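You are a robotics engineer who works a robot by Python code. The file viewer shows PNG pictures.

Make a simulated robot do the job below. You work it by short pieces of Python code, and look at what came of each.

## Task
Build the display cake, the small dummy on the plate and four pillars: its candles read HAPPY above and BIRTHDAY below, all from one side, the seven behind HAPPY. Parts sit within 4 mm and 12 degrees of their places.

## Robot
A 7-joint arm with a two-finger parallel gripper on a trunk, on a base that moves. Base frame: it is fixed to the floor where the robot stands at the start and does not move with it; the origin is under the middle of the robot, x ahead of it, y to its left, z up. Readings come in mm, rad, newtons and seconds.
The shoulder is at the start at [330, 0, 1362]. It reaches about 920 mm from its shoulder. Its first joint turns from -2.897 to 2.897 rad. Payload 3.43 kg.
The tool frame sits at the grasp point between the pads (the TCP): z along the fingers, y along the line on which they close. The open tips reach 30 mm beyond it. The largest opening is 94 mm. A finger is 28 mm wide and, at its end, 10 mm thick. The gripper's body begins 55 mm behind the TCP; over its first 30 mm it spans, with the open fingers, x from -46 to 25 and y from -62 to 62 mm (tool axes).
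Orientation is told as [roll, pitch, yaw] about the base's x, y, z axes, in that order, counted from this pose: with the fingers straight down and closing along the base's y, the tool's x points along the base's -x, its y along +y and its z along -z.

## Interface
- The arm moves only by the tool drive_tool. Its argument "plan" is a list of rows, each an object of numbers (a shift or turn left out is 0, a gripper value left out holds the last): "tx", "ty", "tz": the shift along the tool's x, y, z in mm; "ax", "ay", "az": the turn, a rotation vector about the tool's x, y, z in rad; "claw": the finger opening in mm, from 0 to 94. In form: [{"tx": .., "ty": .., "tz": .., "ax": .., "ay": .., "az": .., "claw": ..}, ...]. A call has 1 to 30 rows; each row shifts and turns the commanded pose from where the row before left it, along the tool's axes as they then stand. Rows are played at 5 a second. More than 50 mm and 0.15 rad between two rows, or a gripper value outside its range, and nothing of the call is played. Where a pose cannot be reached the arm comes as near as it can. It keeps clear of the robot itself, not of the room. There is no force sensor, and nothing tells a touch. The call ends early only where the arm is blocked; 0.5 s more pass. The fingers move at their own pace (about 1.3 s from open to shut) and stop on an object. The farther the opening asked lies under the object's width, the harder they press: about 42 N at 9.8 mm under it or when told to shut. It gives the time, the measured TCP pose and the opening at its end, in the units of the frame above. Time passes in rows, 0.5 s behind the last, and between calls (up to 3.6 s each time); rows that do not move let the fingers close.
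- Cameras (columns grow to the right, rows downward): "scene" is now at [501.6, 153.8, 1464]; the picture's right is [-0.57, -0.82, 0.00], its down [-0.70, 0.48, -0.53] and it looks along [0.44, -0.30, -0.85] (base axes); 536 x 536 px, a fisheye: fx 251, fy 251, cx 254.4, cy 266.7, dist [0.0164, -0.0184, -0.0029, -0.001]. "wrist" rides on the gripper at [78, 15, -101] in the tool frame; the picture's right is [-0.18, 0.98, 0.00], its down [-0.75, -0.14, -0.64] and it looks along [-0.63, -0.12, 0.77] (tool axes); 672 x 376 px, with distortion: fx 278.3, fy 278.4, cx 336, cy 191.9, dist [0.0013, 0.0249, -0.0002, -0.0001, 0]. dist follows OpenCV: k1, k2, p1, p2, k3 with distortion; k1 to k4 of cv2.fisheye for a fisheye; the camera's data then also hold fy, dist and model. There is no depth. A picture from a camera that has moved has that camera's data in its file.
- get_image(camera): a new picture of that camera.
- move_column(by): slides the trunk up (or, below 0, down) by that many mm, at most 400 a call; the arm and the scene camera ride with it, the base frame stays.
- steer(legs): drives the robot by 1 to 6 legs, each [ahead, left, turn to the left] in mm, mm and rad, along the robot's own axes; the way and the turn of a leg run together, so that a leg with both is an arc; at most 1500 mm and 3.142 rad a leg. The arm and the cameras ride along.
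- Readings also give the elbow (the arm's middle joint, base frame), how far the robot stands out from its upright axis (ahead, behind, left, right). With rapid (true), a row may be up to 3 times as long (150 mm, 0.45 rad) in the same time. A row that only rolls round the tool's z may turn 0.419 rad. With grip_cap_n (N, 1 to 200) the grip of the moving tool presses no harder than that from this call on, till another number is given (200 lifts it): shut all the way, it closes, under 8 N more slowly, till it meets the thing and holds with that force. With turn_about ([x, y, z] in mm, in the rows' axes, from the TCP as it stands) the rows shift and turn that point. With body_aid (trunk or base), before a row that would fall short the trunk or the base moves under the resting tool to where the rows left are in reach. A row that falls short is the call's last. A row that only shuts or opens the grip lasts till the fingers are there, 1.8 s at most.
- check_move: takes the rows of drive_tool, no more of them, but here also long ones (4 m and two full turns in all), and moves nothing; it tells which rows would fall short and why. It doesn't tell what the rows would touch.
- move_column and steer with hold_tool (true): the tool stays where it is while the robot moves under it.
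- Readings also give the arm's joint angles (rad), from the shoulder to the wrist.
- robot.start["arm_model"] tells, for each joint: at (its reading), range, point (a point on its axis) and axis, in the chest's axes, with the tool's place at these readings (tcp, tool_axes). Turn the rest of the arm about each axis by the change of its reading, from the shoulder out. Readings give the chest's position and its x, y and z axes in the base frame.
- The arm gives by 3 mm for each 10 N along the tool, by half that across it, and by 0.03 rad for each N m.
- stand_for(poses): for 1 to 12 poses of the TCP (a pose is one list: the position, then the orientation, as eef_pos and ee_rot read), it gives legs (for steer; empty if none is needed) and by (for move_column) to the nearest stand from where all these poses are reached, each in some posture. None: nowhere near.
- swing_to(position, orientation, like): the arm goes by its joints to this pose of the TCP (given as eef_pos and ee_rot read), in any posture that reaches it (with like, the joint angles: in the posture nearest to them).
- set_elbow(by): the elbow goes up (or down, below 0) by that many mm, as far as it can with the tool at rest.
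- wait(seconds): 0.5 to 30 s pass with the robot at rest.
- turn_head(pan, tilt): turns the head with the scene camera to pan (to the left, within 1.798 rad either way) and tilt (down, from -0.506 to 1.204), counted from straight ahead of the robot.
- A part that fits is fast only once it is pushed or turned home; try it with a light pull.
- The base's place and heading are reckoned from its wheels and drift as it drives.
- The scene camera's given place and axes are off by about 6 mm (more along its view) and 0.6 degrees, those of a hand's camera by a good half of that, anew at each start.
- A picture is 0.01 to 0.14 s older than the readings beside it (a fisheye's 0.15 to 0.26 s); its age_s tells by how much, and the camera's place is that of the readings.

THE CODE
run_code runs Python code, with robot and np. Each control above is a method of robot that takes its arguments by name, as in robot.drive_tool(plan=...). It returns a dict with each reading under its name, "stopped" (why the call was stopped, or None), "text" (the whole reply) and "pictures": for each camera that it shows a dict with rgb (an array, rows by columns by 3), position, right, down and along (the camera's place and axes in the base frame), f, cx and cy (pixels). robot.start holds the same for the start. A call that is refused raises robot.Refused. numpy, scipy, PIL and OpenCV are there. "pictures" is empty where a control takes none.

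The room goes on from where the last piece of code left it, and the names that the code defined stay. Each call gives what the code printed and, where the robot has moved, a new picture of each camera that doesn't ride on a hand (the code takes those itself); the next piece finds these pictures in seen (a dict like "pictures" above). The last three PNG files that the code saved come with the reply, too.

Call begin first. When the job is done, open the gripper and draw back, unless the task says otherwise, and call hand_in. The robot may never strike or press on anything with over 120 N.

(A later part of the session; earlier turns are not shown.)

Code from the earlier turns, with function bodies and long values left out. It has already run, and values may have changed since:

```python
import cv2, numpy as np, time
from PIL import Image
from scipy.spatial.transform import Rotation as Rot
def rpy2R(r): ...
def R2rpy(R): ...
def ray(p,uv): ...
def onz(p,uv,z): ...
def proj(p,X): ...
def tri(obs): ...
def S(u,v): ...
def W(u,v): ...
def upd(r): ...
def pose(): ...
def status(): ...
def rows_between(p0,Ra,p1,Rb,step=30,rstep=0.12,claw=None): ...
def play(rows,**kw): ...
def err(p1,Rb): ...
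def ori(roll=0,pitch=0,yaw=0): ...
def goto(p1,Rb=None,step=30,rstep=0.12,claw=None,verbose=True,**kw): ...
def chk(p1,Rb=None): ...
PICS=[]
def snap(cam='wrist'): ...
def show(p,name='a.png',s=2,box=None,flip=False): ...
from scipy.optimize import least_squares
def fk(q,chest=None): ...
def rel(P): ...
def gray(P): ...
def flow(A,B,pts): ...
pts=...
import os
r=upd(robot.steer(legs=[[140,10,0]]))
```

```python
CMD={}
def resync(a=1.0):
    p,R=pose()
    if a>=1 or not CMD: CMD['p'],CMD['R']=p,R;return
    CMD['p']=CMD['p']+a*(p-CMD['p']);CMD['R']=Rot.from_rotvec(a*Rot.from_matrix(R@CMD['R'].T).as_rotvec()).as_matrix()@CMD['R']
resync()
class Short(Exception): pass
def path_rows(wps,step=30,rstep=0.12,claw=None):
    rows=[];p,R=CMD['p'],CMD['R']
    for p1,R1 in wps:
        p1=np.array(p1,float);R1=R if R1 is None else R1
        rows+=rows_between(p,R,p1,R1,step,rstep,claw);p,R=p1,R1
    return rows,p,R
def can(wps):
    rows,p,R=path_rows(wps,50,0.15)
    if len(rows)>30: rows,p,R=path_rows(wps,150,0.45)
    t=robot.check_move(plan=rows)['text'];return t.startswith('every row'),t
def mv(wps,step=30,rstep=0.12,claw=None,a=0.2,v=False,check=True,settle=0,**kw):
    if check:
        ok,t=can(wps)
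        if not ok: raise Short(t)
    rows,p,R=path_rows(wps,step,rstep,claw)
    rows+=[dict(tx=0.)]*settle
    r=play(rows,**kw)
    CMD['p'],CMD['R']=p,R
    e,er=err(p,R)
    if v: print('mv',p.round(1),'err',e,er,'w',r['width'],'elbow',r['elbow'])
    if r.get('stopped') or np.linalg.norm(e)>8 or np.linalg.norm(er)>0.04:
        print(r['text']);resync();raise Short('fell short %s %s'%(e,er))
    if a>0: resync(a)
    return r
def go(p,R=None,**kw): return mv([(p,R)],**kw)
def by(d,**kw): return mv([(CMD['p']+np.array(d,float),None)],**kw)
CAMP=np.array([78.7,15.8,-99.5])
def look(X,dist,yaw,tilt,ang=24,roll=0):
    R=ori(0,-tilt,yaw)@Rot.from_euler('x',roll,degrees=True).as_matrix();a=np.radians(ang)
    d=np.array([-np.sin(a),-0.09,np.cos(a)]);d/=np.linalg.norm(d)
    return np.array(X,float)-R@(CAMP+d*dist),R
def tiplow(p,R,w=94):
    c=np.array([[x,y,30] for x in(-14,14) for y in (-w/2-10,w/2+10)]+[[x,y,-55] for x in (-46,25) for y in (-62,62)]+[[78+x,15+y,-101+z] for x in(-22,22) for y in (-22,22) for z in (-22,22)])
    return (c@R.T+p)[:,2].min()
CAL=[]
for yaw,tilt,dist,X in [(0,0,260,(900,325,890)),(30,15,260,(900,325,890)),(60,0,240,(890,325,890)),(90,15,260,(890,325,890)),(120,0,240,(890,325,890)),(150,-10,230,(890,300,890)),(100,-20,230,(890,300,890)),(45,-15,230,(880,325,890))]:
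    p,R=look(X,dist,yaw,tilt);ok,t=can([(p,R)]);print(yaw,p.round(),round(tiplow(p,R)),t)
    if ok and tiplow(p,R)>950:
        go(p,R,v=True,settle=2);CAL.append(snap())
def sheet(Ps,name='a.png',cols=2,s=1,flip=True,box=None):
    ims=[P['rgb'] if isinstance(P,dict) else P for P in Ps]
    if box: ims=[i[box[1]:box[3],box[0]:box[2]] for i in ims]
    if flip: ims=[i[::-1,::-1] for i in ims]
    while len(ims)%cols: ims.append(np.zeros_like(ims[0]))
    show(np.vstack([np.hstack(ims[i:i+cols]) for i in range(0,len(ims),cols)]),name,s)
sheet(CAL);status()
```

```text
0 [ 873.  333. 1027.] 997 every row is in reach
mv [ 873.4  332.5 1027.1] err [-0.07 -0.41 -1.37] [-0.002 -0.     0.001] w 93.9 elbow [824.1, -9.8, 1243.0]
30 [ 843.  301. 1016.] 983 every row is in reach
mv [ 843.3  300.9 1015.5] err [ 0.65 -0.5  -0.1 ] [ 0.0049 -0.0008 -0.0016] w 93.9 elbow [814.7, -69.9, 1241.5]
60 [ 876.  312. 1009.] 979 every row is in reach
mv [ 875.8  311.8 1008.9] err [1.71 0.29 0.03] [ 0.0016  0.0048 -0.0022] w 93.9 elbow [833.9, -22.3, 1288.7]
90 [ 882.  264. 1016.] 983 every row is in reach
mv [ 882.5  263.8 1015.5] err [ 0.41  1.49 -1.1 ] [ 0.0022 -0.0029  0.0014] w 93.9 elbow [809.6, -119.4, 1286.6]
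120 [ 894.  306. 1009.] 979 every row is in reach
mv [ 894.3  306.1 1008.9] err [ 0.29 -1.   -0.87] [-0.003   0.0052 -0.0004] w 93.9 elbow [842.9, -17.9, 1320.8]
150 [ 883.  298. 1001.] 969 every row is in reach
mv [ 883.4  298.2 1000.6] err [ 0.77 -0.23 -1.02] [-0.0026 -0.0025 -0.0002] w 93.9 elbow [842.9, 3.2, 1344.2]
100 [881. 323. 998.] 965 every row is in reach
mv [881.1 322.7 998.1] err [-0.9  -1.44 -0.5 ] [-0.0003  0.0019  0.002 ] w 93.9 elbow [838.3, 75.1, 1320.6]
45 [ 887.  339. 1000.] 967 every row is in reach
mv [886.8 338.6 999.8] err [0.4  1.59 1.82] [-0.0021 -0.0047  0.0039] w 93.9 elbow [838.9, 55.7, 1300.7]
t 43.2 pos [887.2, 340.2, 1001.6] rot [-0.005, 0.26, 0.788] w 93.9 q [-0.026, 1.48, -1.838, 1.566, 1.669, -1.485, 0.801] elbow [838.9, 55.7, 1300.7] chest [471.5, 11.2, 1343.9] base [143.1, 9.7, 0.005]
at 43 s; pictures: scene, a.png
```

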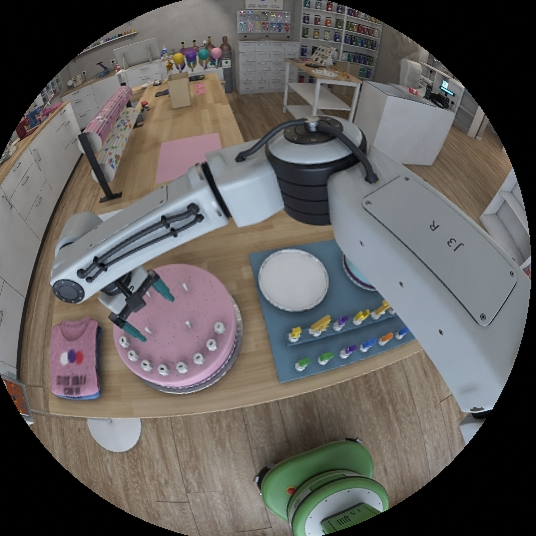

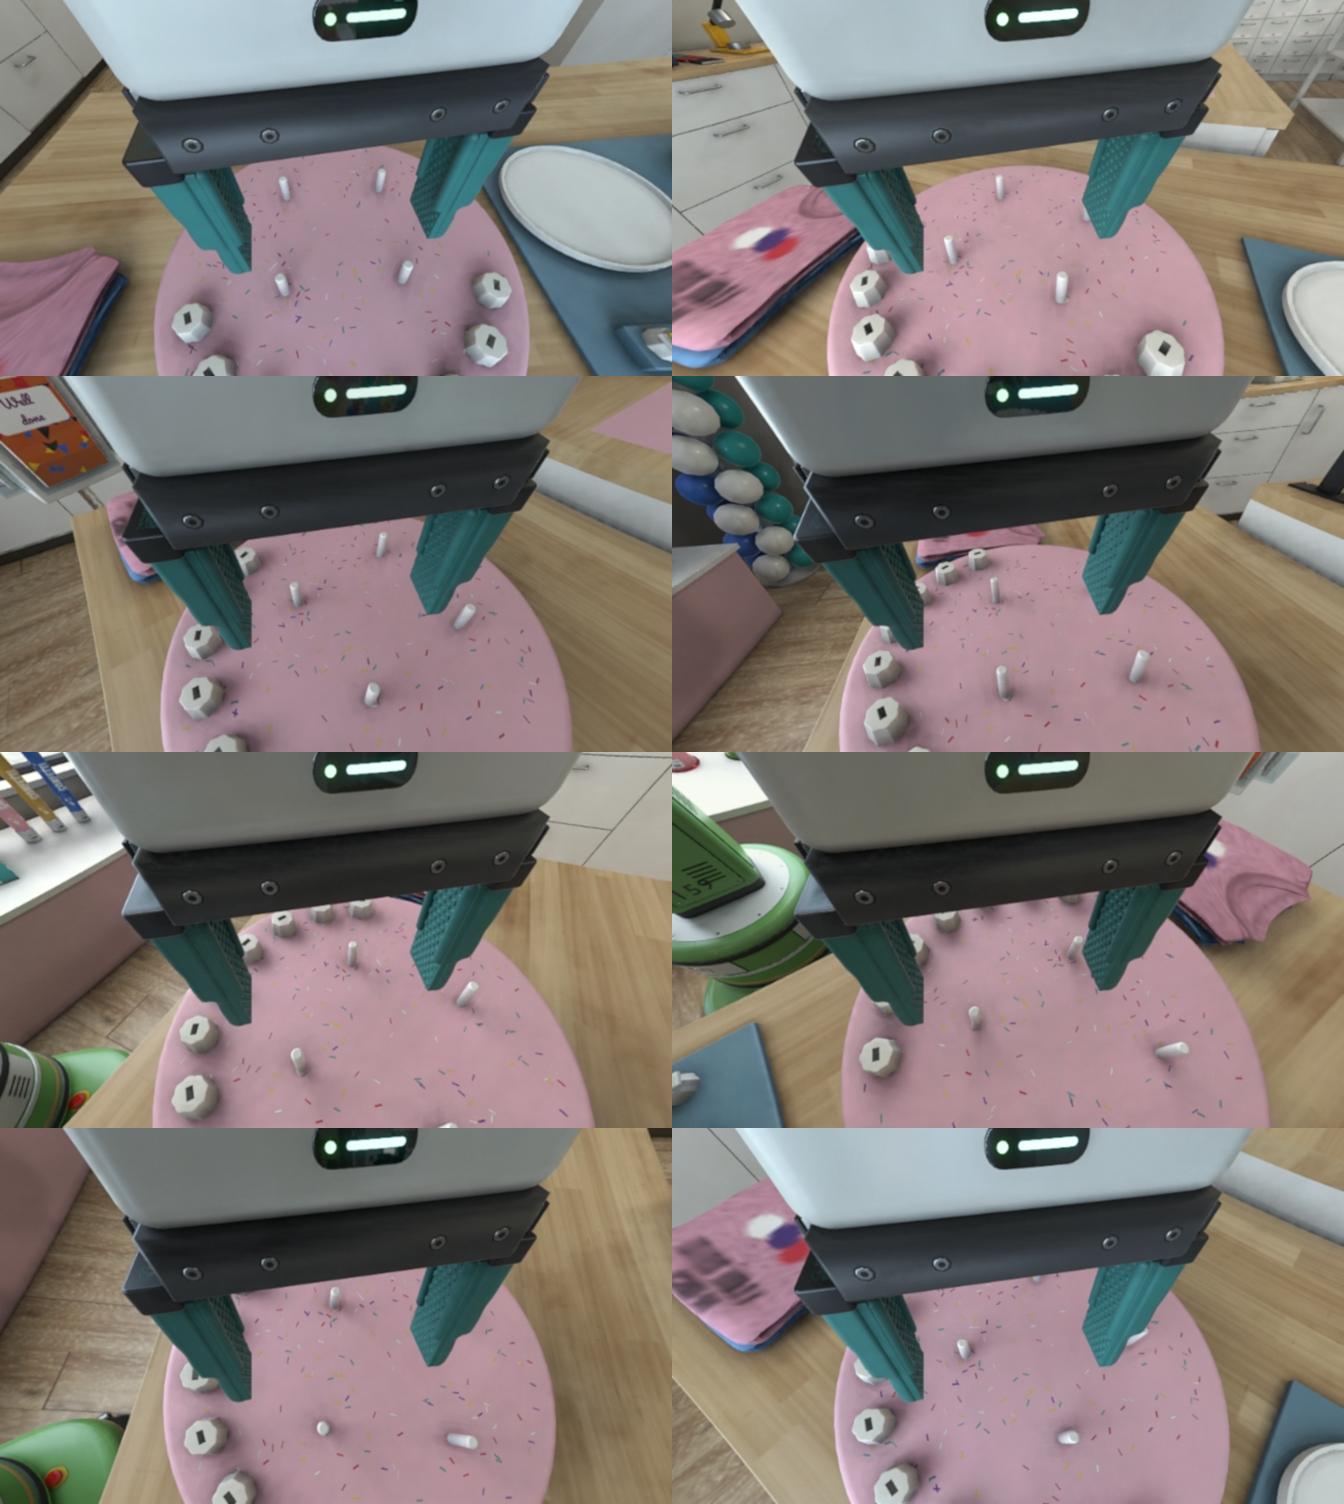

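```python
n0=len(CAL)
for yaw,tilt,dist,X in [(30,10,225,(890,430,900)),(60,10,225,(830,390,900)),(90,10,225,(810,320,900)),(125,10,225,(830,240,900)),(160,10,225,(890,210,900)),(90,0,300,(830,320,900)),(20,0,240,(820,270,900)),(0,0,240,(810,350,900)),(-40,0,240,(830,330,900)),(-80,5,240,(850,300,900)),(-110,0,240,(850,330,900)),(-50,20,270,(900,300,900))]:
    p,R=look(X,dist,yaw,tilt);ok,t=can([(p,R)]);print(yaw,p.round(),round(tiplow(p,R)),t)
    if ok and tiplow(p,R)>950:
        go(p,R,v=True,settle=2);CAL.append(snap())
sheet(CAL[n0:],cols=3,s=0.9);status()
```

```text
30 [ 861.  419. 1001.] 969 every row is in reach
mv [ 861.4  418.5 1001.5] err [ 0.62 -0.32 -0.66] [ 0.0024 -0.0003 -0.0003] w 93.9 elbow [833.9, 69.4, 1294.5]
60 [ 811.  366. 1001.] 969 every row is in reach
mv [ 811.   365.7 1001.5] err [-0.35  0.56 -0.06] [ 0.0055 -0.0054  0.0034] w 93.9 elbow [842.4, 12.5, 1311.3]
90 [ 806.  289. 1001.] 969 every row is in reach
mv [ 805.6  289.5 1001.5] err [ 0.47  0.93 -0.26] [-0.0035  0.002   0.0035] w 93.9 elbow [841.3, -54.7, 1346.9]
125 [ 844.  212. 1001.] 969 every row is in reach
mv [ 843.9  212.5 1001.5] err [-2.03 -0.19  1.14] [-0.0007  0.0019  0.0027] w 93.9 elbow [825.0, -97.5, 1397.4]
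160 [ 917.  195. 1001.] 969 every row is in reach
mv [ 917.2  195.5 1001.5] err [-0.79 -0.45 -0.26] [ 0.004   0.0022 -0.0011] w 93.9 elbow [828.1, -81.2, 1390.6]
90 [ 819.  277. 1073.] 1043 every row is in reach
mv [ 818.9  277.2 1073.5] err [-0.01 -1.27 -1.16] [-0.001   0.     -0.0048] w 93.9 elbow [828.7, -16.8, 1463.4]
20 [ 801.  269. 1019.] 989 every row is in reach
mv [ 800.6  269.  1018.9] err [-0.94  0.07  0.23] [ 0.0019  0.0007 -0.0041] w 93.9 elbow [840.2, -27.3, 1400.5]
0 [ 791.  356. 1019.] 989 every row is in reach
mv [ 791.5  355.7 1018.9] err [-0.98 -1.21  0.63] [-0.004  0.003 -0.001] w 93.9 elbow [843.2, 53.2, 1380.0]
-40 [ 819.  346. 1019.] 989 every row is in reach
mv [ 819.5  346.3 1018.9] err [ 0.42  0.42 -0.77] [ 0.001   0.0043 -0.0009] w 93.9 elbow [843.4, 36.5, 1371.5]
-80 [ 851.  329. 1017.] 986 every row is in reach
mv [ 850.6  329.4 1016.8] err [-0.32 -0.57  0.4 ] [-0.0017 -0.0003 -0.0027] w 93.9 elbow [767.7, 25.1, 1136.0]
-110 [ 862.  345. 1019.] 989 would fall short: row 1, 2, 3, 4 (row 1: joint 6, 7 at its end (1 is at the shoulder); short by 4.0 mm and 0.105 rad; another posture of the arm reaches the last pose; with body_aid the robot looks for a place from which the rows are in reach)
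-50 [ 856.  366. 1027.] 994 every row is in reach
mv [ 855.8  365.8 1026.9] err [-0.87 -0.88  1.34] [-0.0018 -0.004   0.0034] w 93.9 elbow [813.4, 74.8, 1229.3]
t 63.4 pos [854.9, 364.9, 1028.2] rot [0.002, -0.353, -0.87] w 93.9 q [-0.073, 1.213, -1.663, 1.777, 1.058, -1.88, 2.721] elbow [813.4, 74.8, 1229.3] chest [469.8, 12.3, 1361.7] base [143.1, 9.7, 0.005]
at 63 s; pictures: scene, a.png
```

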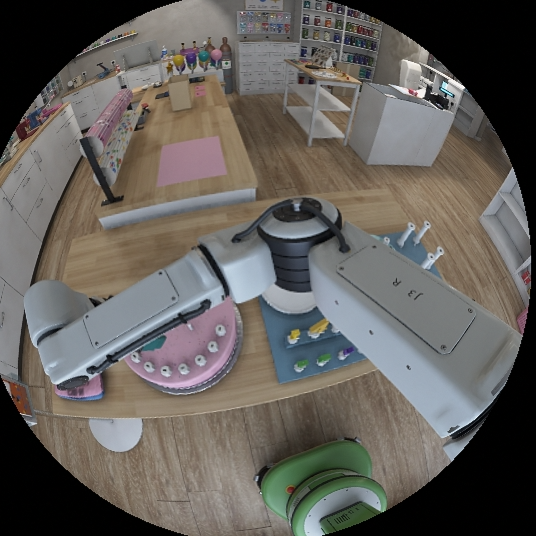

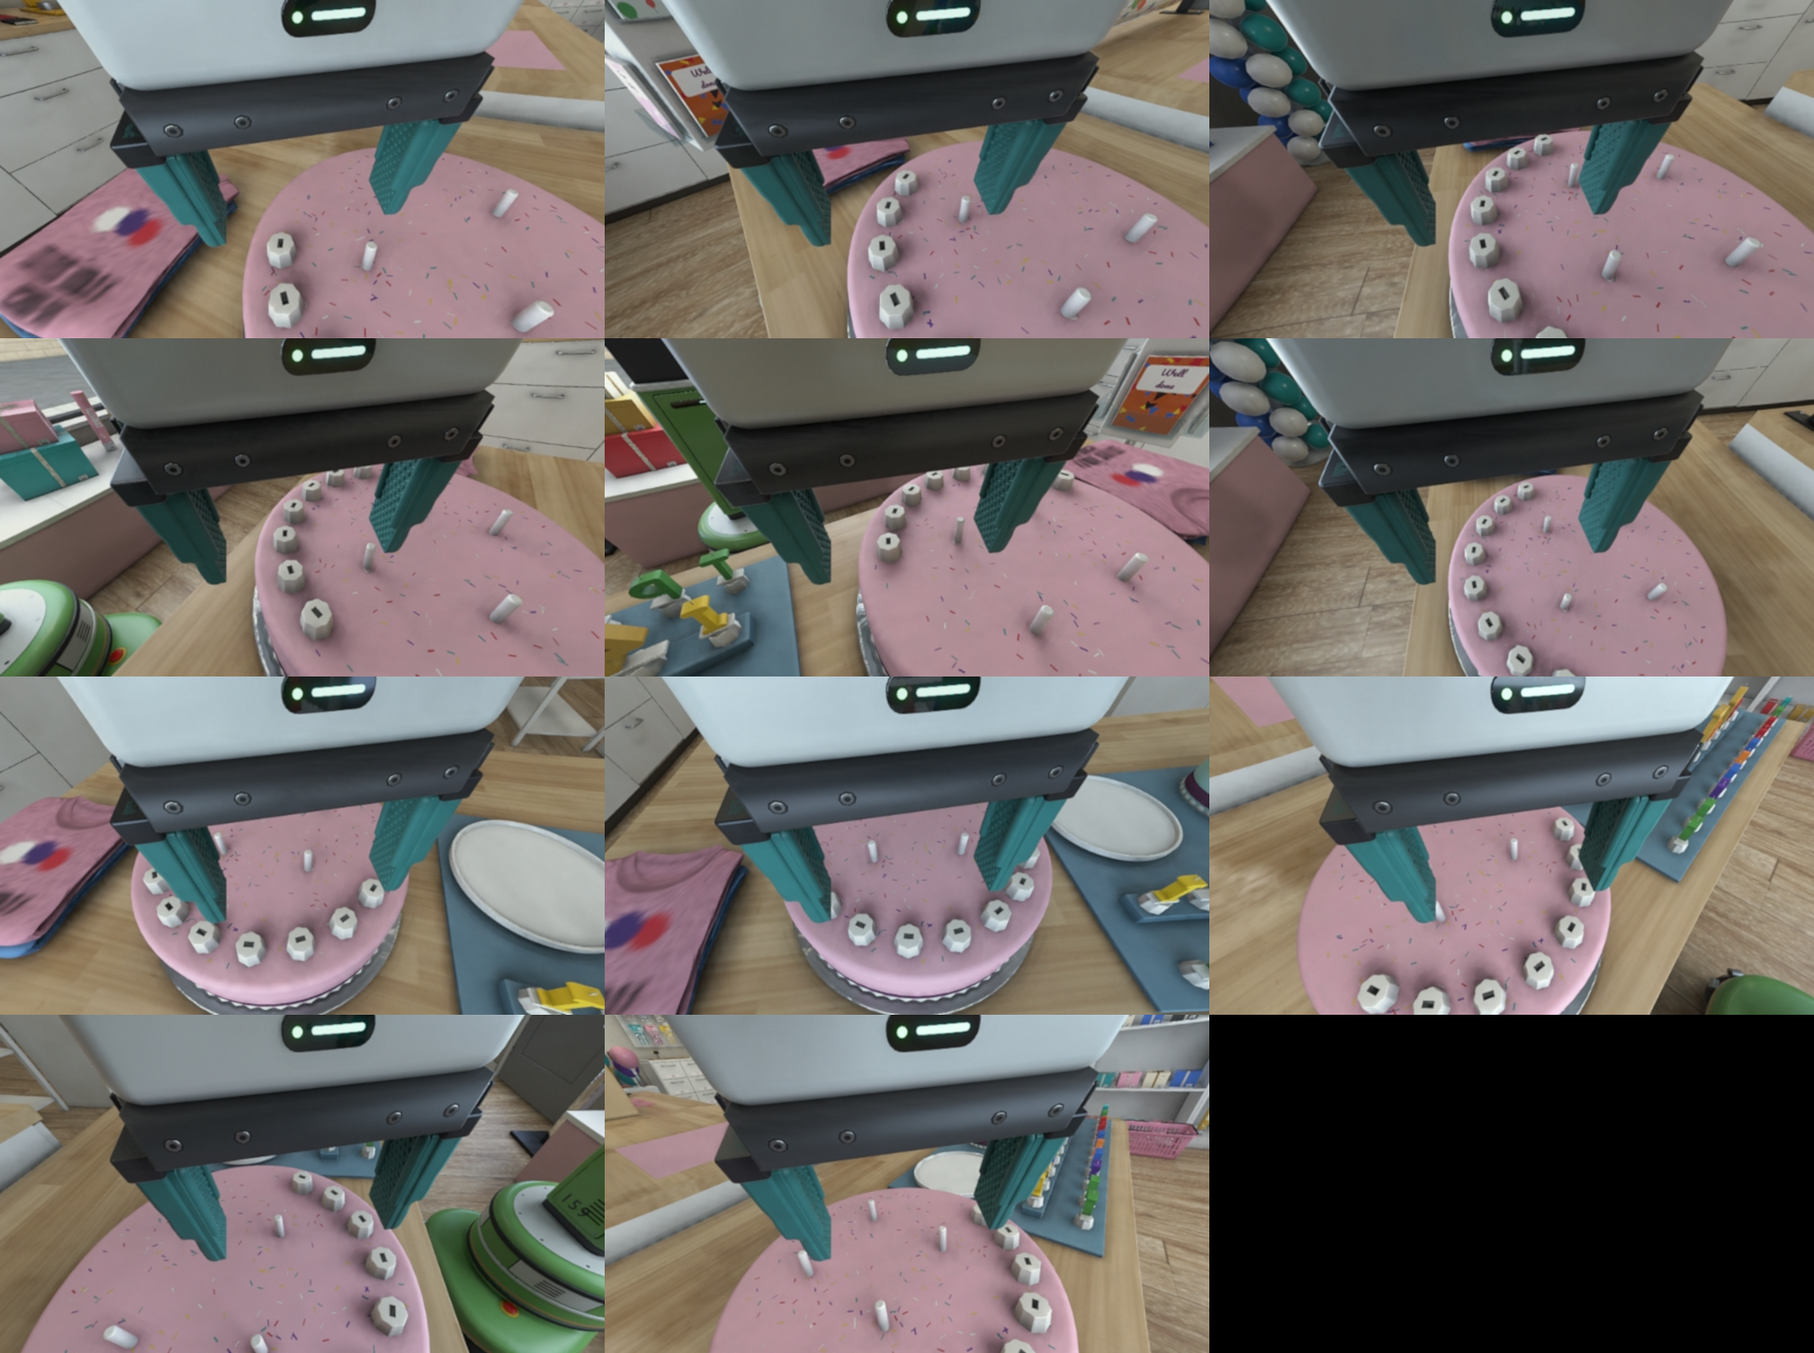

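```python
from scipy import ndimage as ndi
def cakemask(P,kind='pink'):
    im=P['rgb'];bg=cv2.medianBlur(im,11).astype(float);r,g,b=bg[...,0],bg[...,1],bg[...,2]
    if kind=='pink': m=(r>g*1.12)&(b>g*0.99)&(r>80)&(r<g*1.6)&(r>b*0.98)
    else: m=(g>r*1.12)&(b>r*1.10)&(g>95)&(g<r*1.6)&(g>b*0.93)
    return m,bg
def sprinkles(P,kind='pink',thr=11):
    m,bg=cakemask(P,kind);m=ndi.binary_erosion(m,iterations=4)
    d=cv2.GaussianBlur(P['rgb'].astype(np.float32),(0,0),0.6)-bg
    n=np.linalg.norm(d,axis=2)
    lab,k=ndi.label(n>thr*0.75,np.ones((3,3)));out=[]
    for i,sl in enumerate(ndi.find_objects(lab)):
        mm=lab[sl]==i+1;a=mm.sum()
        if a<4 or a>120 or not m[sl][mm].all(): continue
        v=n[sl]*mm
        if v.max()<thr*1.3: continue
        w=np.clip(v-max(thr*0.75,0.3*v.max()),0,None);yy,xx=np.mgrid[sl]
        out.append([(w*xx).sum()/w.sum(),(w*yy).sum()/w.sum(),v.max(),a])
    return np.array(out).reshape(-1,4)
def slots(P):
    im=P['rgb'].astype(float);g=im.mean(2);cl=cv2.morphologyEx(g,cv2.MORPH_CLOSE,cv2.getStructuringElement(cv2.MORPH_ELLIPSE,(15,15)))
    d=(cl-g)/np.maximum(cl,1);lab,k=ndi.label((d>0.3)&(cl>110));out=[]
    for i,sl in enumerate(ndi.find_objects(lab)):
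        sl=tuple(slice(max(0,s.start-4),s.stop+4) for s in sl);mm=lab[sl]==i+1;a=mm.sum()
        if a<10 or a>400: continue
        ring=ndi.binary_dilation(mm,iterations=3)&~ndi.binary_dilation(mm,iterations=1);c=im[sl][ring].mean(0)
        if c.max()-c.min()>22 or c.mean()<110 or g[sl][ring].std()>18: continue
        w=np.clip(d[sl]/ (0.75*d[sl][mm].max()),0,1)*ndi.binary_dilation(mm,iterations=1);w=np.clip(w-0.15,0,1)
        yy,xx=np.mgrid[0:mm.shape[0],0:mm.shape[1]]
        out.append([(w*xx).sum()/w.sum()+sl[1].start,(w*yy).sum()/w.sum()+sl[0].start,a])
    return np.array(out).reshape(-1,3)
def draw(P,pts=(),lines=(),s=2,box=None,col=(255,0,0),flip=False,r=3):
    im=P['rgb'] if isinstance(P,dict) else P;o=np.zeros(2)
    if box: im=im[box[1]:box[3],box[0]:box[2]];o=np.array(box[:2],float)
    im=cv2.resize(np.ascontiguousarray(im),None,fx=s,fy=s,interpolation=cv2.INTER_CUBIC)
    T=lambda u:tuple(int(round(x*16)) for x in ((np.array(u[:2])-o+.5)*s-.5))
    for u in pts:
        if np.abs(u[:2]).max()<5000: cv2.circle(im,T(u),int(r*16),col,1,cv2.LINE_AA,4)
    for L in lines:
        for a,b in zip(L[:-1],L[1:]):
            if max(np.abs(a).max(),np.abs(b).max())<5000: cv2.line(im,T(a),T(b),col,1,cv2.LINE_AA,4)
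    return im[::-1,::-1] if flip else im
def save(im,name='a.png'): Image.fromarray(np.ascontiguousarray(im)).save(name)
for P in CAL: P['spr']=sprinkles(P);P['slots']=slots(P)
print([len(P['spr']) for P in CAL],[len(P['slots']) for P in CAL])
save(np.vstack([draw(P,np.vstack([P['spr'][:,:2],P['slots'][:,:2]]),r=7,box=(0,0,672,250)) for P in (CAL[4],CAL[9],CAL[14])]))
for z in (905,910,915,920,925):
    X=np.vstack([onz(P,P['slots'][:,:2],z) for P in CAL if len(P['slots'])]);X=X[np.linalg.norm(X[:,:2]-[930,320],axis=1)<170]
    from scipy.cluster.hierarchy import fclusterdata
    c=fclusterdata(X[:,:2],15,'distance',method='average')
    print(z,[(X[c==i].mean(0)[:2].round().tolist(),int((c==i).sum()),round(float(X[c==i].std(0).sum()),1)) for i in set(c) if (c==i).sum()>2])
```

```text
[106, 113, 102, 101, 100, 95, 94, 105, 97, 83, 81, 76, 88, 95, 55, 50, 84, 81, 103] [5, 8, 10, 7, 9, 4, 3, 4, 5, 11, 6, 11, 17, 11, 9, 10, 9, 9, 9]
905 [([879.0, 269.0], 3, 5.7), ([851.0, 210.0], 8, 3.2), ([816.0, 235.0], 10, 3.4), ([885.0, 364.0], 4, 4.6), ([871.0, 446.0], 8, 2.2), ([835.0, 403.0], 5, 8.8), ([833.0, 426.0], 8, 1.9), ([785.0, 355.0], 12, 4.1), ([803.0, 394.0], 10, 2.8), ([799.0, 373.0], 4, 7.7), ([781.0, 313.0], 10, 3.4), ([793.0, 272.0], 13, 5.4)]
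910 [([880.0, 268.0], 3, 8.9), ([817.0, 236.0], 10, 4.7), ([850.0, 211.0], 8, 5.1), ([884.0, 360.0], 4, 6.5), ([834.0, 400.0], 5, 12.2), ([832.0, 422.0], 8, 3.4), ([869.0, 441.0], 8, 3.3), ([785.0, 354.0], 12, 3.8), ([803.0, 391.0], 10, 4.2), ([796.0, 372.0], 3, 6.8), ([782.0, 312.0], 10, 4.4), ([794.0, 272.0], 13, 6.7)]
915 [([817.0, 237.0], 10, 9.2), ([850.0, 213.0], 8, 9.5), ([884.0, 357.0], 4, 8.5), ([868.0, 437.0], 8, 6.2), ([830.0, 418.0], 9, 7.8), ([802.0, 389.0], 10, 6.9), ([796.0, 370.0], 3, 8.6), ([785.0, 352.0], 12, 6.6), ([782.0, 311.0], 10, 8.1), ([794.0, 272.0], 13, 10.5)]
920 [([785.0, 305.0], 6, 8.2), ([779.0, 322.0], 5, 8.1), ([800.0, 266.0], 7, 8.0), ([790.0, 280.0], 6, 9.0), ([824.0, 233.0], 5, 8.0), ([812.0, 244.0], 5, 8.5), ([858.0, 208.0], 3, 7.3), ([845.0, 218.0], 5, 8.5), ([883.0, 354.0], 4, 10.6), ([802.0, 385.0], 11, 10.7), ([786.0, 360.0], 6, 7.9), ([787.0, 346.0], 9, 8.3), ([830.0, 415.0], 10, 11.3), ([866.0, 433.0], 8, 9.2)]
925 [([879.0, 348.0], 3, 8.6), ([861.0, 439.0], 3, 4.2), ([865.0, 424.0], 5, 9.2), ([802.0, 379.0], 8, 8.5), ([826.0, 407.0], 5, 7.7), ([830.0, 420.0], 4, 7.2), ([792.0, 290.0], 6, 6.9), ([782.0, 305.0], 4, 8.2), ([800.0, 264.0], 6, 9.0), ([779.0, 323.0], 5, 8.2), ([785.0, 360.0], 6, 6.8), ([787.0, 343.0], 9, 10.4), ([823.0, 233.0], 4, 8.7), ([815.0, 256.0], 3, 4.1), ([809.0, 242.0], 3, 8.5), ([860.0, 207.0], 3, 10.1), ([842.0, 222.0], 6, 11.3)]
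at 63 s; pictures: a.png
```

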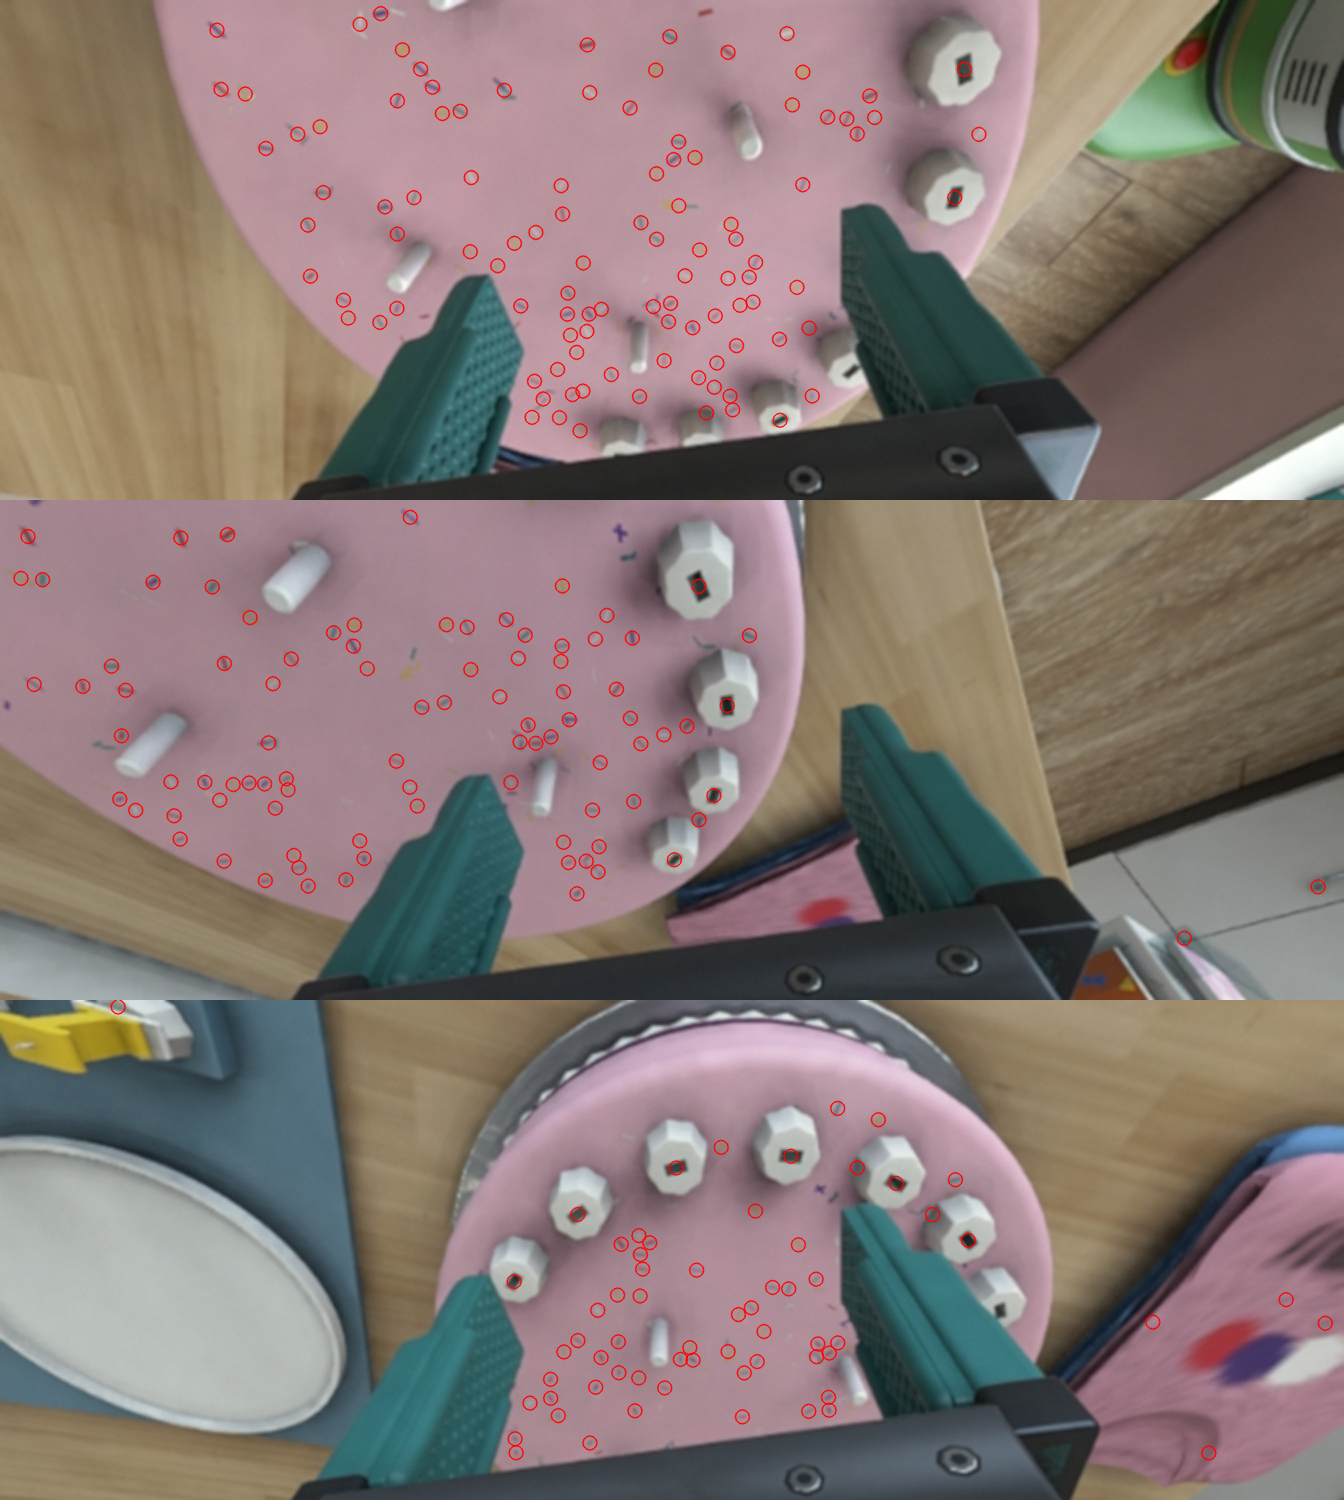

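```python
from scipy.spatial import cKDTree
from scipy.sparse import lil_matrix
def camR(P):
    M=np.stack([P['right'],P['down'],P['along']],1);u,_,vt=np.linalg.svd(M);return u@vt
Wp=[P for P in PICS if P.get('model')=='radial'][5:]
XGp=np.mean([P['tR'].T@(P['position']-P['tp']) for P in Wp],0);XGR=Rot.from_matrix([P['tR'].T@camR(P) for P in Wp]).mean().as_matrix()
print(XGp,XGR.T.round(4),np.std([P['tR'].T@(P['position']-P['tp']) for P in Wp],0))
def toolprior(P):
    R2=camR(P)@XGR.T;R=Rot.from_matrix([R2,P['tR']]).mean().as_matrix();p2=P['position']-R@XGp
    return (p2+P['tp'])/2,R
KW=dict(f=278.3,fy=278.4,cx=336.,cy=191.9,d=np.array([0.0013,0.0249,-0.0002,-0.0001]))
def pw(C,K=None):
    K=K or KW;x=C[...,0]/C[...,2];y=C[...,1]/C[...,2];r2=x*x+y*y;k1,k2,p1,p2=K['d'];s=1+k1*r2+k2*r2*r2
    return np.stack([K['f']*(x*s+2*p1*x*y+p2*(r2+2*x*x))+K['cx'],K['fy']*(y*s+p1*(r2+2*y*y)+2*p2*x*y)+K['cy']],-1)
def unpw(uv):
    n=cv2.undistortPoints(np.array(uv,float).reshape(-1,1,2),np.array([[KW['f'],0,KW['cx']],[0,KW['fy'],KW['cy']],[0,0,1]]),np.r_[KW['d'],0]).reshape(-1,2)
    d=np.c_[n,np.ones(len(n))];return d/np.linalg.norm(d,axis=1,keepdims=True)
HE={'p':XGp.copy(),'R':XGR.copy()}
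def cam_of(tp,tR): return tp+tR@HE['p'],tR@HE['R']
def tool_of(c,Rc): R=Rc@HE['R'].T;return c-R@HE['p'],R
def cam(P): return P['cam'] if 'cam' in P else cam_of(*toolprior(P))
def pj(c,X): return pw((np.array(X,float)-c[0])@c[1])
def bz(c,uv,z):
    d=unpw(uv)@c[1].T;return c[0]+d*((z-c[0][2])/d[:,2])[:,None]
def locate(P,M,uv=None,c0=None,search=12,sp=3.0,sr=0.006,v=False):
    """camera pose from a planar landmark map M (n x 3)"""
    uv=P['spr'][:,:2] if uv is None else uv;c0=c0 or cam_of(*toolprior(P));z=np.median(M[:,2])
    X=bz(c0,uv,z);D=(M[None,:,:2]-X[:,None,:2]).reshape(-1,2);D=D[np.abs(D).max(1)<search]
    if len(D)<4: return None
    t=cKDTree(D);cnt=np.array([len(x) for x in t.query_ball_point(D,1.6)]);d=D[np.linalg.norm(D-D[cnt.argmax()],axis=1)<1.6].mean(0)
    x=np.r_[d,0,0,0,0]
    C=lambda x:(c0[0]+x[:3],Rot.from_rotvec(x[3:]).as_matrix()@c0[1])
    for thr in (3.5,2.5,1.8,1.3):
        cc=C(x);front=((M-cc[0])@cc[1])[:,2]>30;U=pj(cc,M);U[~front]=1e5
        dd,j=cKDTree(U).query(uv);ok=dd<thr
        if ok.sum()<5: return None
        f=lambda x:np.r_[((pj(C(x),M[j[ok]])-uv[ok])/0.3).ravel(),(x[:3]-np.r_[d,0])/sp,x[3:]/sr]
        s=least_squares(f,x,loss='soft_l1',x_scale=[1,1,1,.005,.005,.005]);x=s.x
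    rms=float(np.sqrt(np.mean((pj(C(x),M[j[ok]])-uv[ok])**2)))
    if v: print('locate',ok.sum(),'/',len(uv),'rms',round(rms,2),x.round(3))
    return C(x),ok,j,rms
ZC=890.
for P in CAL:
    P.pop('cam',None);X=bz(cam(P),P['spr'][:,:2],ZC);P['spr']=P['spr'][np.linalg.norm(X[:,:2]-[905,325],axis=1)<142]
M=bz(cam(CAL[0]),CAL[0]['spr'][:,:2],ZC)
for P in CAL:
    c,ok,j,rms=locate(P,M,v=True);P['cam']=c
    X=bz(c,P['spr'][:,:2],ZC);dd,_=cKDTree(M).query(X);M=np.vstack([M,X[dd>2.5]])
print(len(M))
```

```text
[ 78.11849874  15.53899427 -99.49334251] [[-1.843e-01  9.829e-01  4.000e-04]
 [-7.538e-01 -1.411e-01 -6.418e-01]
 [-6.307e-01 -1.186e-01  7.669e-01]] [1.47247542 0.98257189 1.00584107]
locate 103 / 103 rms 0.0 [-0. -0. -0.  0. -0.  0.]
locate 78 / 100 rms 0.19 [-2.057 -1.973 -0.006  0.005  0.005  0.003]
locate 83 / 101 rms 0.22 [-8.570e-01 -1.112e+00  3.370e-01  1.000e-03  6.000e-03  0.000e+00]
locate 87 / 95 rms 0.22 [ 0.213 -2.614 -0.231  0.004  0.01   0.004]
locate 84 / 97 rms 0.22 [-1.607e+00 -1.286e+00 -6.400e-02  1.000e-03  8.000e-03  3.000e-03]
locate 85 / 88 rms 0.25 [-2.741e+00  4.390e-01 -8.800e-01 -5.000e-03  7.000e-03  1.000e-03]
locate 85 / 87 rms 0.22 [-1.45   2.722 -1.487 -0.003  0.006  0.   ]
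locate 91 / 93 rms 0.24 [ 1.146e+00  1.038e+00 -3.050e-01 -1.000e-03  8.000e-03 -3.000e-03]
locate 84 / 86 rms 0.27 [-2.274e+00 -2.374e+00 -1.970e-01  2.000e-03  1.000e-03  1.000e-03]
locate 77 / 78 rms 0.22 [-8.640e-01 -2.593e+00  5.910e-01  1.000e-03  8.000e-03  1.000e-03]
locate 74 / 76 rms 0.26 [ 2.970e-01 -2.255e+00  1.450e-01  2.000e-03  1.000e-02  2.000e-03]
locate 73 / 76 rms 0.24 [ 1.57  -1.297 -0.72  -0.     0.01   0.004]
locate 80 / 84 rms 0.28 [-0.148  0.336 -1.117 -0.005  0.007  0.004]
locate 83 / 88 rms 0.21 [ 0.182 -0.57   1.386 -0.     0.011  0.002]
locate 48 / 51 rms 0.14 [ 1.171e+00 -7.690e-01  1.361e+00  3.000e-03  3.000e-03  1.000e-03]
locate 47 / 47 rms 0.18 [ 0.158 -0.666  0.408  0.002 -0.001 -0.002]
locate 82 / 84 rms 0.22 [-6.980e-01 -1.597e+00 -1.120e-01 -3.000e-03 -5.000e-03 -1.000e-03]
locate 73 / 81 rms 0.27 [-0.356 -0.319 -1.241 -0.007 -0.003  0.   ]
locate 91 / 93 rms 0.23 [-1.700e+00  1.160e-01 -2.178e+00 -1.000e-03 -7.000e-03  2.000e-03]
176
at 63 s; pictures: none, as the robot has not moved
```

```python
def bundle(Ps,M,free_he=True,free_K=False):
    obs=[]
    for i,P in enumerate(Ps):
        dd,j=cKDTree(pj(P['cam'],M)).query(P['spr'][:,:2])
        obs+=[(i,j[k],*P['spr'][k,:2]) for k in range(len(j)) if dd[k]<1.5]
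    obs=np.array(obs);cnt=np.bincount(obs[:,1].astype(int),minlength=len(M));keep=cnt>=3;idx=np.cumsum(keep)-1
    obs=obs[keep[obs[:,1].astype(int)]];I=obs[:,0].astype(int);J=idx[obs[:,1].astype(int)];U=obs[:,2:];M=M[keep];n=len(Ps);m=len(M)
    c0=np.array([P['cam'][0] for P in Ps]);R0_=np.array([P['cam'][1] for P in Ps]);pr=[toolprior(P) for P in Ps];tp=np.array([a for a,b in pr]);tR=np.array([b for a,b in pr])
    def un(x):
        a=x[:6*n].reshape(n,6);c=c0+a[:,:3];R=Rot.from_rotvec(a[:,3:]/200).as_matrix()@R0_
        g=x[6*n:6*n+12];Mx=M.copy();Mx[:,:2]+=x[6*n+12:].reshape(m,2);Mx[:,2]=M[:,2]+g[6]
        K=dict(KW);K['f']=KW['f']+g[7];K['fy']=KW['fy']+g[7];K['cx']=KW['cx']+g[8];K['cy']=KW['cy']+g[9];K['d']=KW['d']+np.r_[g[10]/100,g[11]/100,0,0]
        return c,R,HE['p']+g[:3],Rot.from_rotvec(g[3:6]/200).as_matrix()@HE['R'],Mx,K,g
    def f(x):
        c,R,hp,hR,Mx,K,g=un(x)
        e=(pw(np.einsum('ni,nij->nj',Mx[J]-c[I],R[I]),K)-U)/0.2
        e=e/np.sqrt(np.sqrt(1+(e/2)**2))
        Rt=R@hR.T;pt=c-Rt@hp
        return np.r_[e.ravel(),((pt-tp)/0.7).ravel(),(Rot.from_matrix(Rt@tR.transpose(0,2,1)).as_rotvec()/0.0015).ravel(),g[:3]/(4 if free_he else 1e-3),g[3:6]/(1.5 if free_he else 1e-3),g[7:]/(3 if free_K else 1e-3)]
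    s=least_squares(f,np.zeros(6*n+12+2*m),max_nfev=12);c,R,hp,hR,Mx,K,g=un(s.x)
    cov=np.linalg.inv(s.jac.T@s.jac);sd=np.sqrt(np.diag(cov))[6*n:6*n+12]
    Rt=R@hR.T;pt=c-Rt@hp
    print('rms px',np.sqrt(np.mean((pw(np.einsum('ni,nij->nj',Mx[J]-c[I],R[I]),K)-U)**2)),'g',g.round(2),'sd',sd.round(2),'z',Mx[0,2],'m',m)
    print('pose resid',(pt-tp).std(0).round(2),Rot.from_matrix(Rt@tR.transpose(0,2,1)).as_rotvec().std(0).round(4))
    return c,R,hp,hR,Mx,K
t0=time.time()
res=bundle(CAL,M,free_K=True);res=bundle(CAL,M);print(time.time()-t0)
c,R,hp,hR,MB,K=res
for P,a,b in zip(CAL,c,R): P['cam']=(a,b)
HE['p'],HE['R']=hp,hR;print(hp,hR.T.round(4))
```

```text
rms px 0.14048190614980038 g [-0.06  0.54 -7.73 -0.93  0.04  1.07  6.14 -0.38 -0.4  -0.79  0.04 -0.01] sd [0.42 0.3  1.08 0.09 0.25 0.36 0.94 0.38 0.08 0.33 0.07 0.04] z 896.13678095287 m 154
pose resid [0.45 0.34 0.52] [0.0007 0.0007 0.0008]
rms px 0.1422722713352282 g [ 0.21  0.69 -8.33 -1.05 -0.5   1.04  6.23  0.   -0.   -0.   -0.   -0.  ] sd [0.36 0.3  1.04 0.08 0.08 0.35 0.94 0.   0.   0.   0.   0.  ] z 896.2302621214651 m 154
pose resid [0.45 0.36 0.54] [0.0007 0.0008 0.0008]
20.229421615600586
[  78.32657492   16.23128288 -107.82734105] [[-0.1894  0.9819 -0.0052]
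 [-0.7514 -0.1484 -0.6429]
 [-0.632  -0.1179  0.7659]]
at 63 s; pictures: none, as the robot has not moved
```

```python
go([780,150,1080],ori(0,0,0),v=True)
def claw(w,n=0,**kw):
    r=upd(robot.drive_tool(plan=[dict(claw=float(w))]+[dict(tx=0.)]*n,**kw));return r['width']
FP=[]
for w in (94,70,45,20,0):
    print(claw(w,3));FP.append(snap())
def fingerlines(w,he):
    L=[]
    for s in (-1,1):
        y=s*w/2
        L.append(np.array([[14,y,-25],[14,y,30],[-14,y,30],[-14,y,-25]]));L.append(np.array([[14,y,30],[14,y+s*10,30]]))
    return [pw((l-he[0])@he[1]) for l in L]
ims=[]
for P in FP[::2]:
    a=draw(P,lines=fingerlines(P['w'],(HE['p'],HE['R'])),box=(180,70,500,240),s=3);b=draw(P,lines=fingerlines(P['w'],(XGp,XGR)),box=(180,70,500,240),s=3,col=(255,255,0));ims.append(np.hstack([a,b]))
save(np.vstack(ims))
```

```text
mv [ 780.  150. 1080.] err [-1.3  1.5 -0.4] [ 0.001 -0.    -0.001] w 93.9 elbow [769.6, -194.2, 1274.2]
93.9
69.9
45.1
19.8
0.0
at 73 s; pictures: scene, a.png
```

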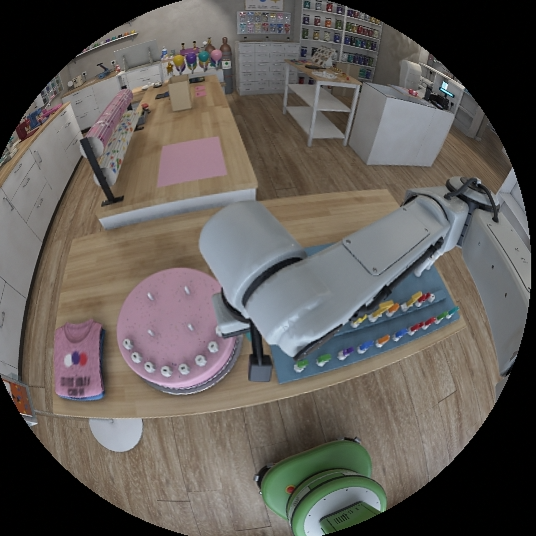

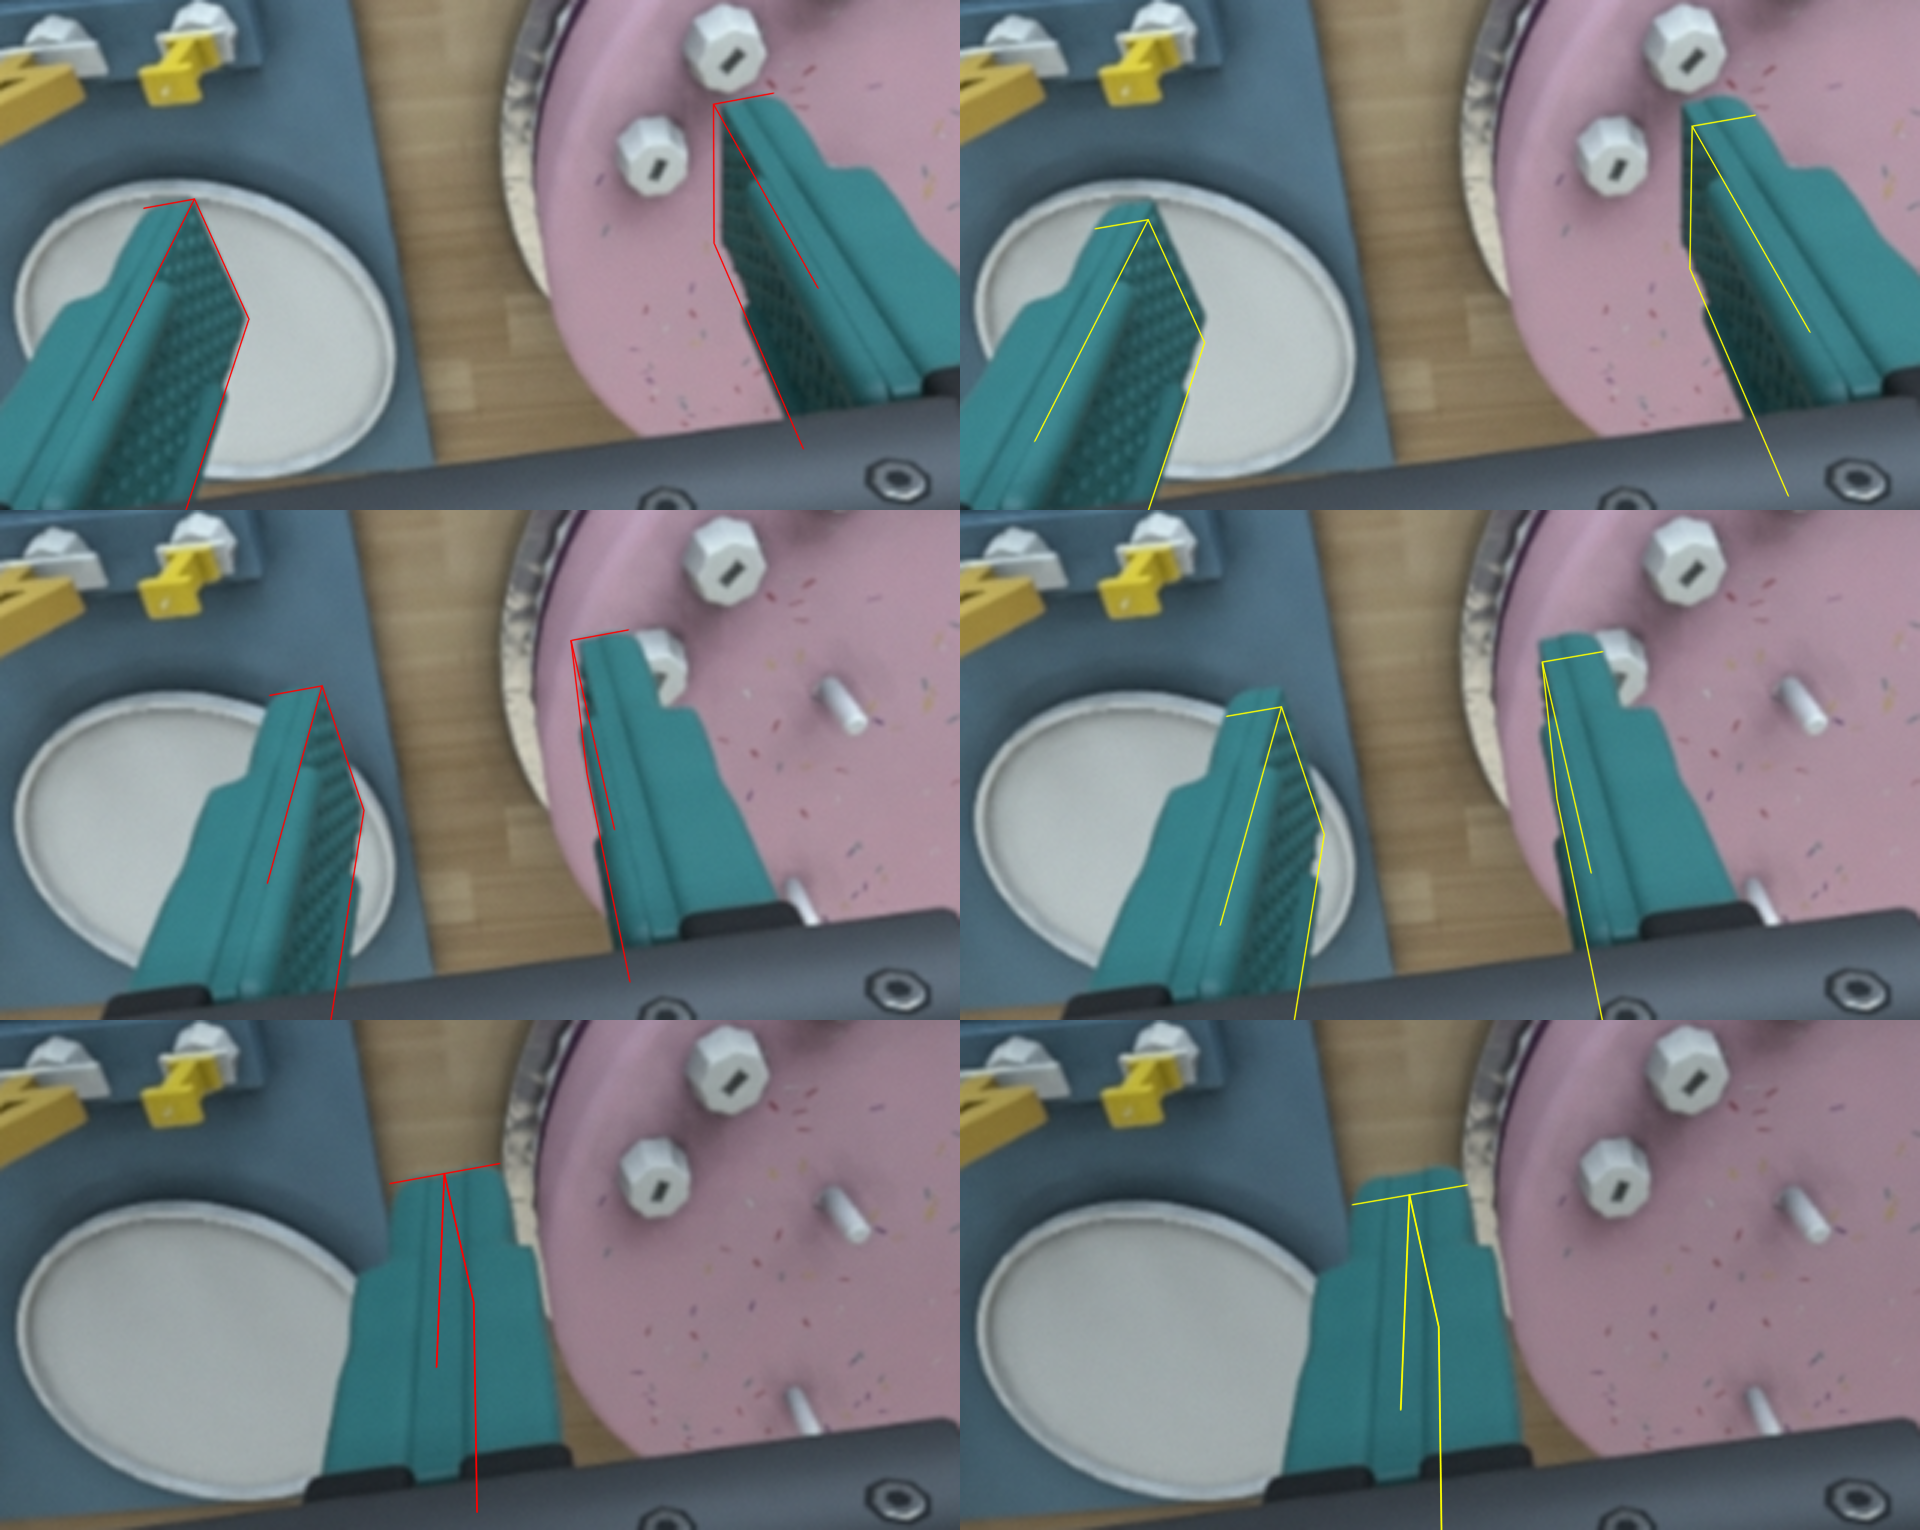

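```python
claw(94,2)
def tri2(obs):
    A=np.zeros((3,3));b=np.zeros(3)
    for c,uv in obs:
        d=c[1]@unpw([uv])[0];Mx=np.eye(3)-np.outer(d,d);A+=Mx;b+=Mx@c[0]
    X=np.linalg.solve(A,b)
    s=least_squares(lambda X:np.concatenate([pj(c,X)-uv for c,uv in obs]),X,loss='soft_l1',f_scale=0.5)
    return s.x,np.sqrt(np.mean(s.fun**2))
H0=[(871,446),(833,426),(803,394),(785,355),(781,313),(793,272),(816,235),(851,210)]
HB=[]
for h in H0:
    obs=[]
    for P in CAL:
        u=pj(P['cam'],[*h,912]);d=np.linalg.norm(P['slots'][:,:2]-u,axis=1)
        if d.min()<7: obs.append((P['cam'],P['slots'][d.argmin(),:2]))
    X,e=tri2(obs);HB.append(X);print(X.round(2),len(obs),round(e,2))
HB=np.array(HB)
s=least_squares(lambda x:np.linalg.norm(HB[:,:2]-x[:2],axis=1)-x[2],[905,325,125]);CB=s.x;print(s.x,s.fun.round(2))
AB=np.degrees(np.arctan2(HB[:,1]-CB[1],HB[:,0]-CB[0]))%360;print(AB,np.diff(AB))
# mask of the gripper
def gripmask(w):
    m=np.zeros((376,672),np.uint8)
    cv2.fillPoly(m,[np.array([[120,375],[120,295],[135,236],[500,198],[552,210],[545,290],[672,375]])],1)
    for s in (-1,1):
        for pts in ([[x,s*(w/2+y),z] for x in(-15,15) for y in(-1,11) for z in (31,5)],[[x,s*(w/2+y),z] for x in(-17,17) for y,z in((-1,12),(18,12),(-1,-45),(28,-45))]):
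            cv2.fillConvexPoly(m,cv2.convexHull(pw((np.array(pts,float)-HE['p'])@HE['R']).astype(np.int32)),1)
    return m>0
def rectify(P,O,ex,ey,hw,hh,res=0.1,c=None):
    xs=np.arange(-hw,hw+1e-6,res);ys=np.arange(-hh,hh+1e-6,res);G=np.array(O)+xs[None,:,None]*np.array(ex)+ys[:,None,None]*np.array(ey)
    c=c or cam(P);U=pj(c,G).astype(np.float32);ok=((G-c[0])@c[1])[...,2]>20
    im=cv2.remap(P['rgb'],U[...,0],U[...,1],cv2.INTER_CUBIC)
    m=cv2.remap((~gripmask(P['w'])).astype(np.uint8),U[...,0],U[...,1],cv2.INTER_NEAREST)>0
    return im,m&ok
ims=[]
for X,a in zip(HB,np.radians(AB)):
    acc=0;n=0
    for P in CAL:
        im,m=rectify(P,[*X[:2],HB[:,2].mean()],[-np.sin(a),np.cos(a),0],[np.cos(a),np.sin(a),0],15,15,0.08)
        if m.mean()>0.98:
            w=1/np.linalg.norm(P['cam'][0]-X)**4;acc=acc+im*w;n+=w
    ims.append((acc/n).astype(np.uint8))
sheet(ims,cols=4,flip=False)
```

```text
[871.54 445.76 913.08] 8 0.06
[833.08 426.5  912.93] 8 0.59
[803.08 395.23 913.01] 10 0.05
[785.22 355.86 913.31] 12 1.4
[781.42 312.98 913.  ] 10 1.26
[792.12 270.99 912.92] 12 0.1
[816.12 235.12 912.81] 10 0.17
[850.73 209.24 912.87] 8 0.09
[909.11819747 323.29196745 128.13742344] [-0.03  0.06  0.   -0.03 -0.03  0.02  0.02 -0.01]
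[107.0601783  126.38234994 145.84510804 165.27278103 184.61648766
 204.08686654 223.47364447 242.89106418] [19.32217164 19.4627581  19.42767299 19.34370663 19.47037887 19.38677793
 19.41741972]
at 75 s; pictures: scene, a.png
```

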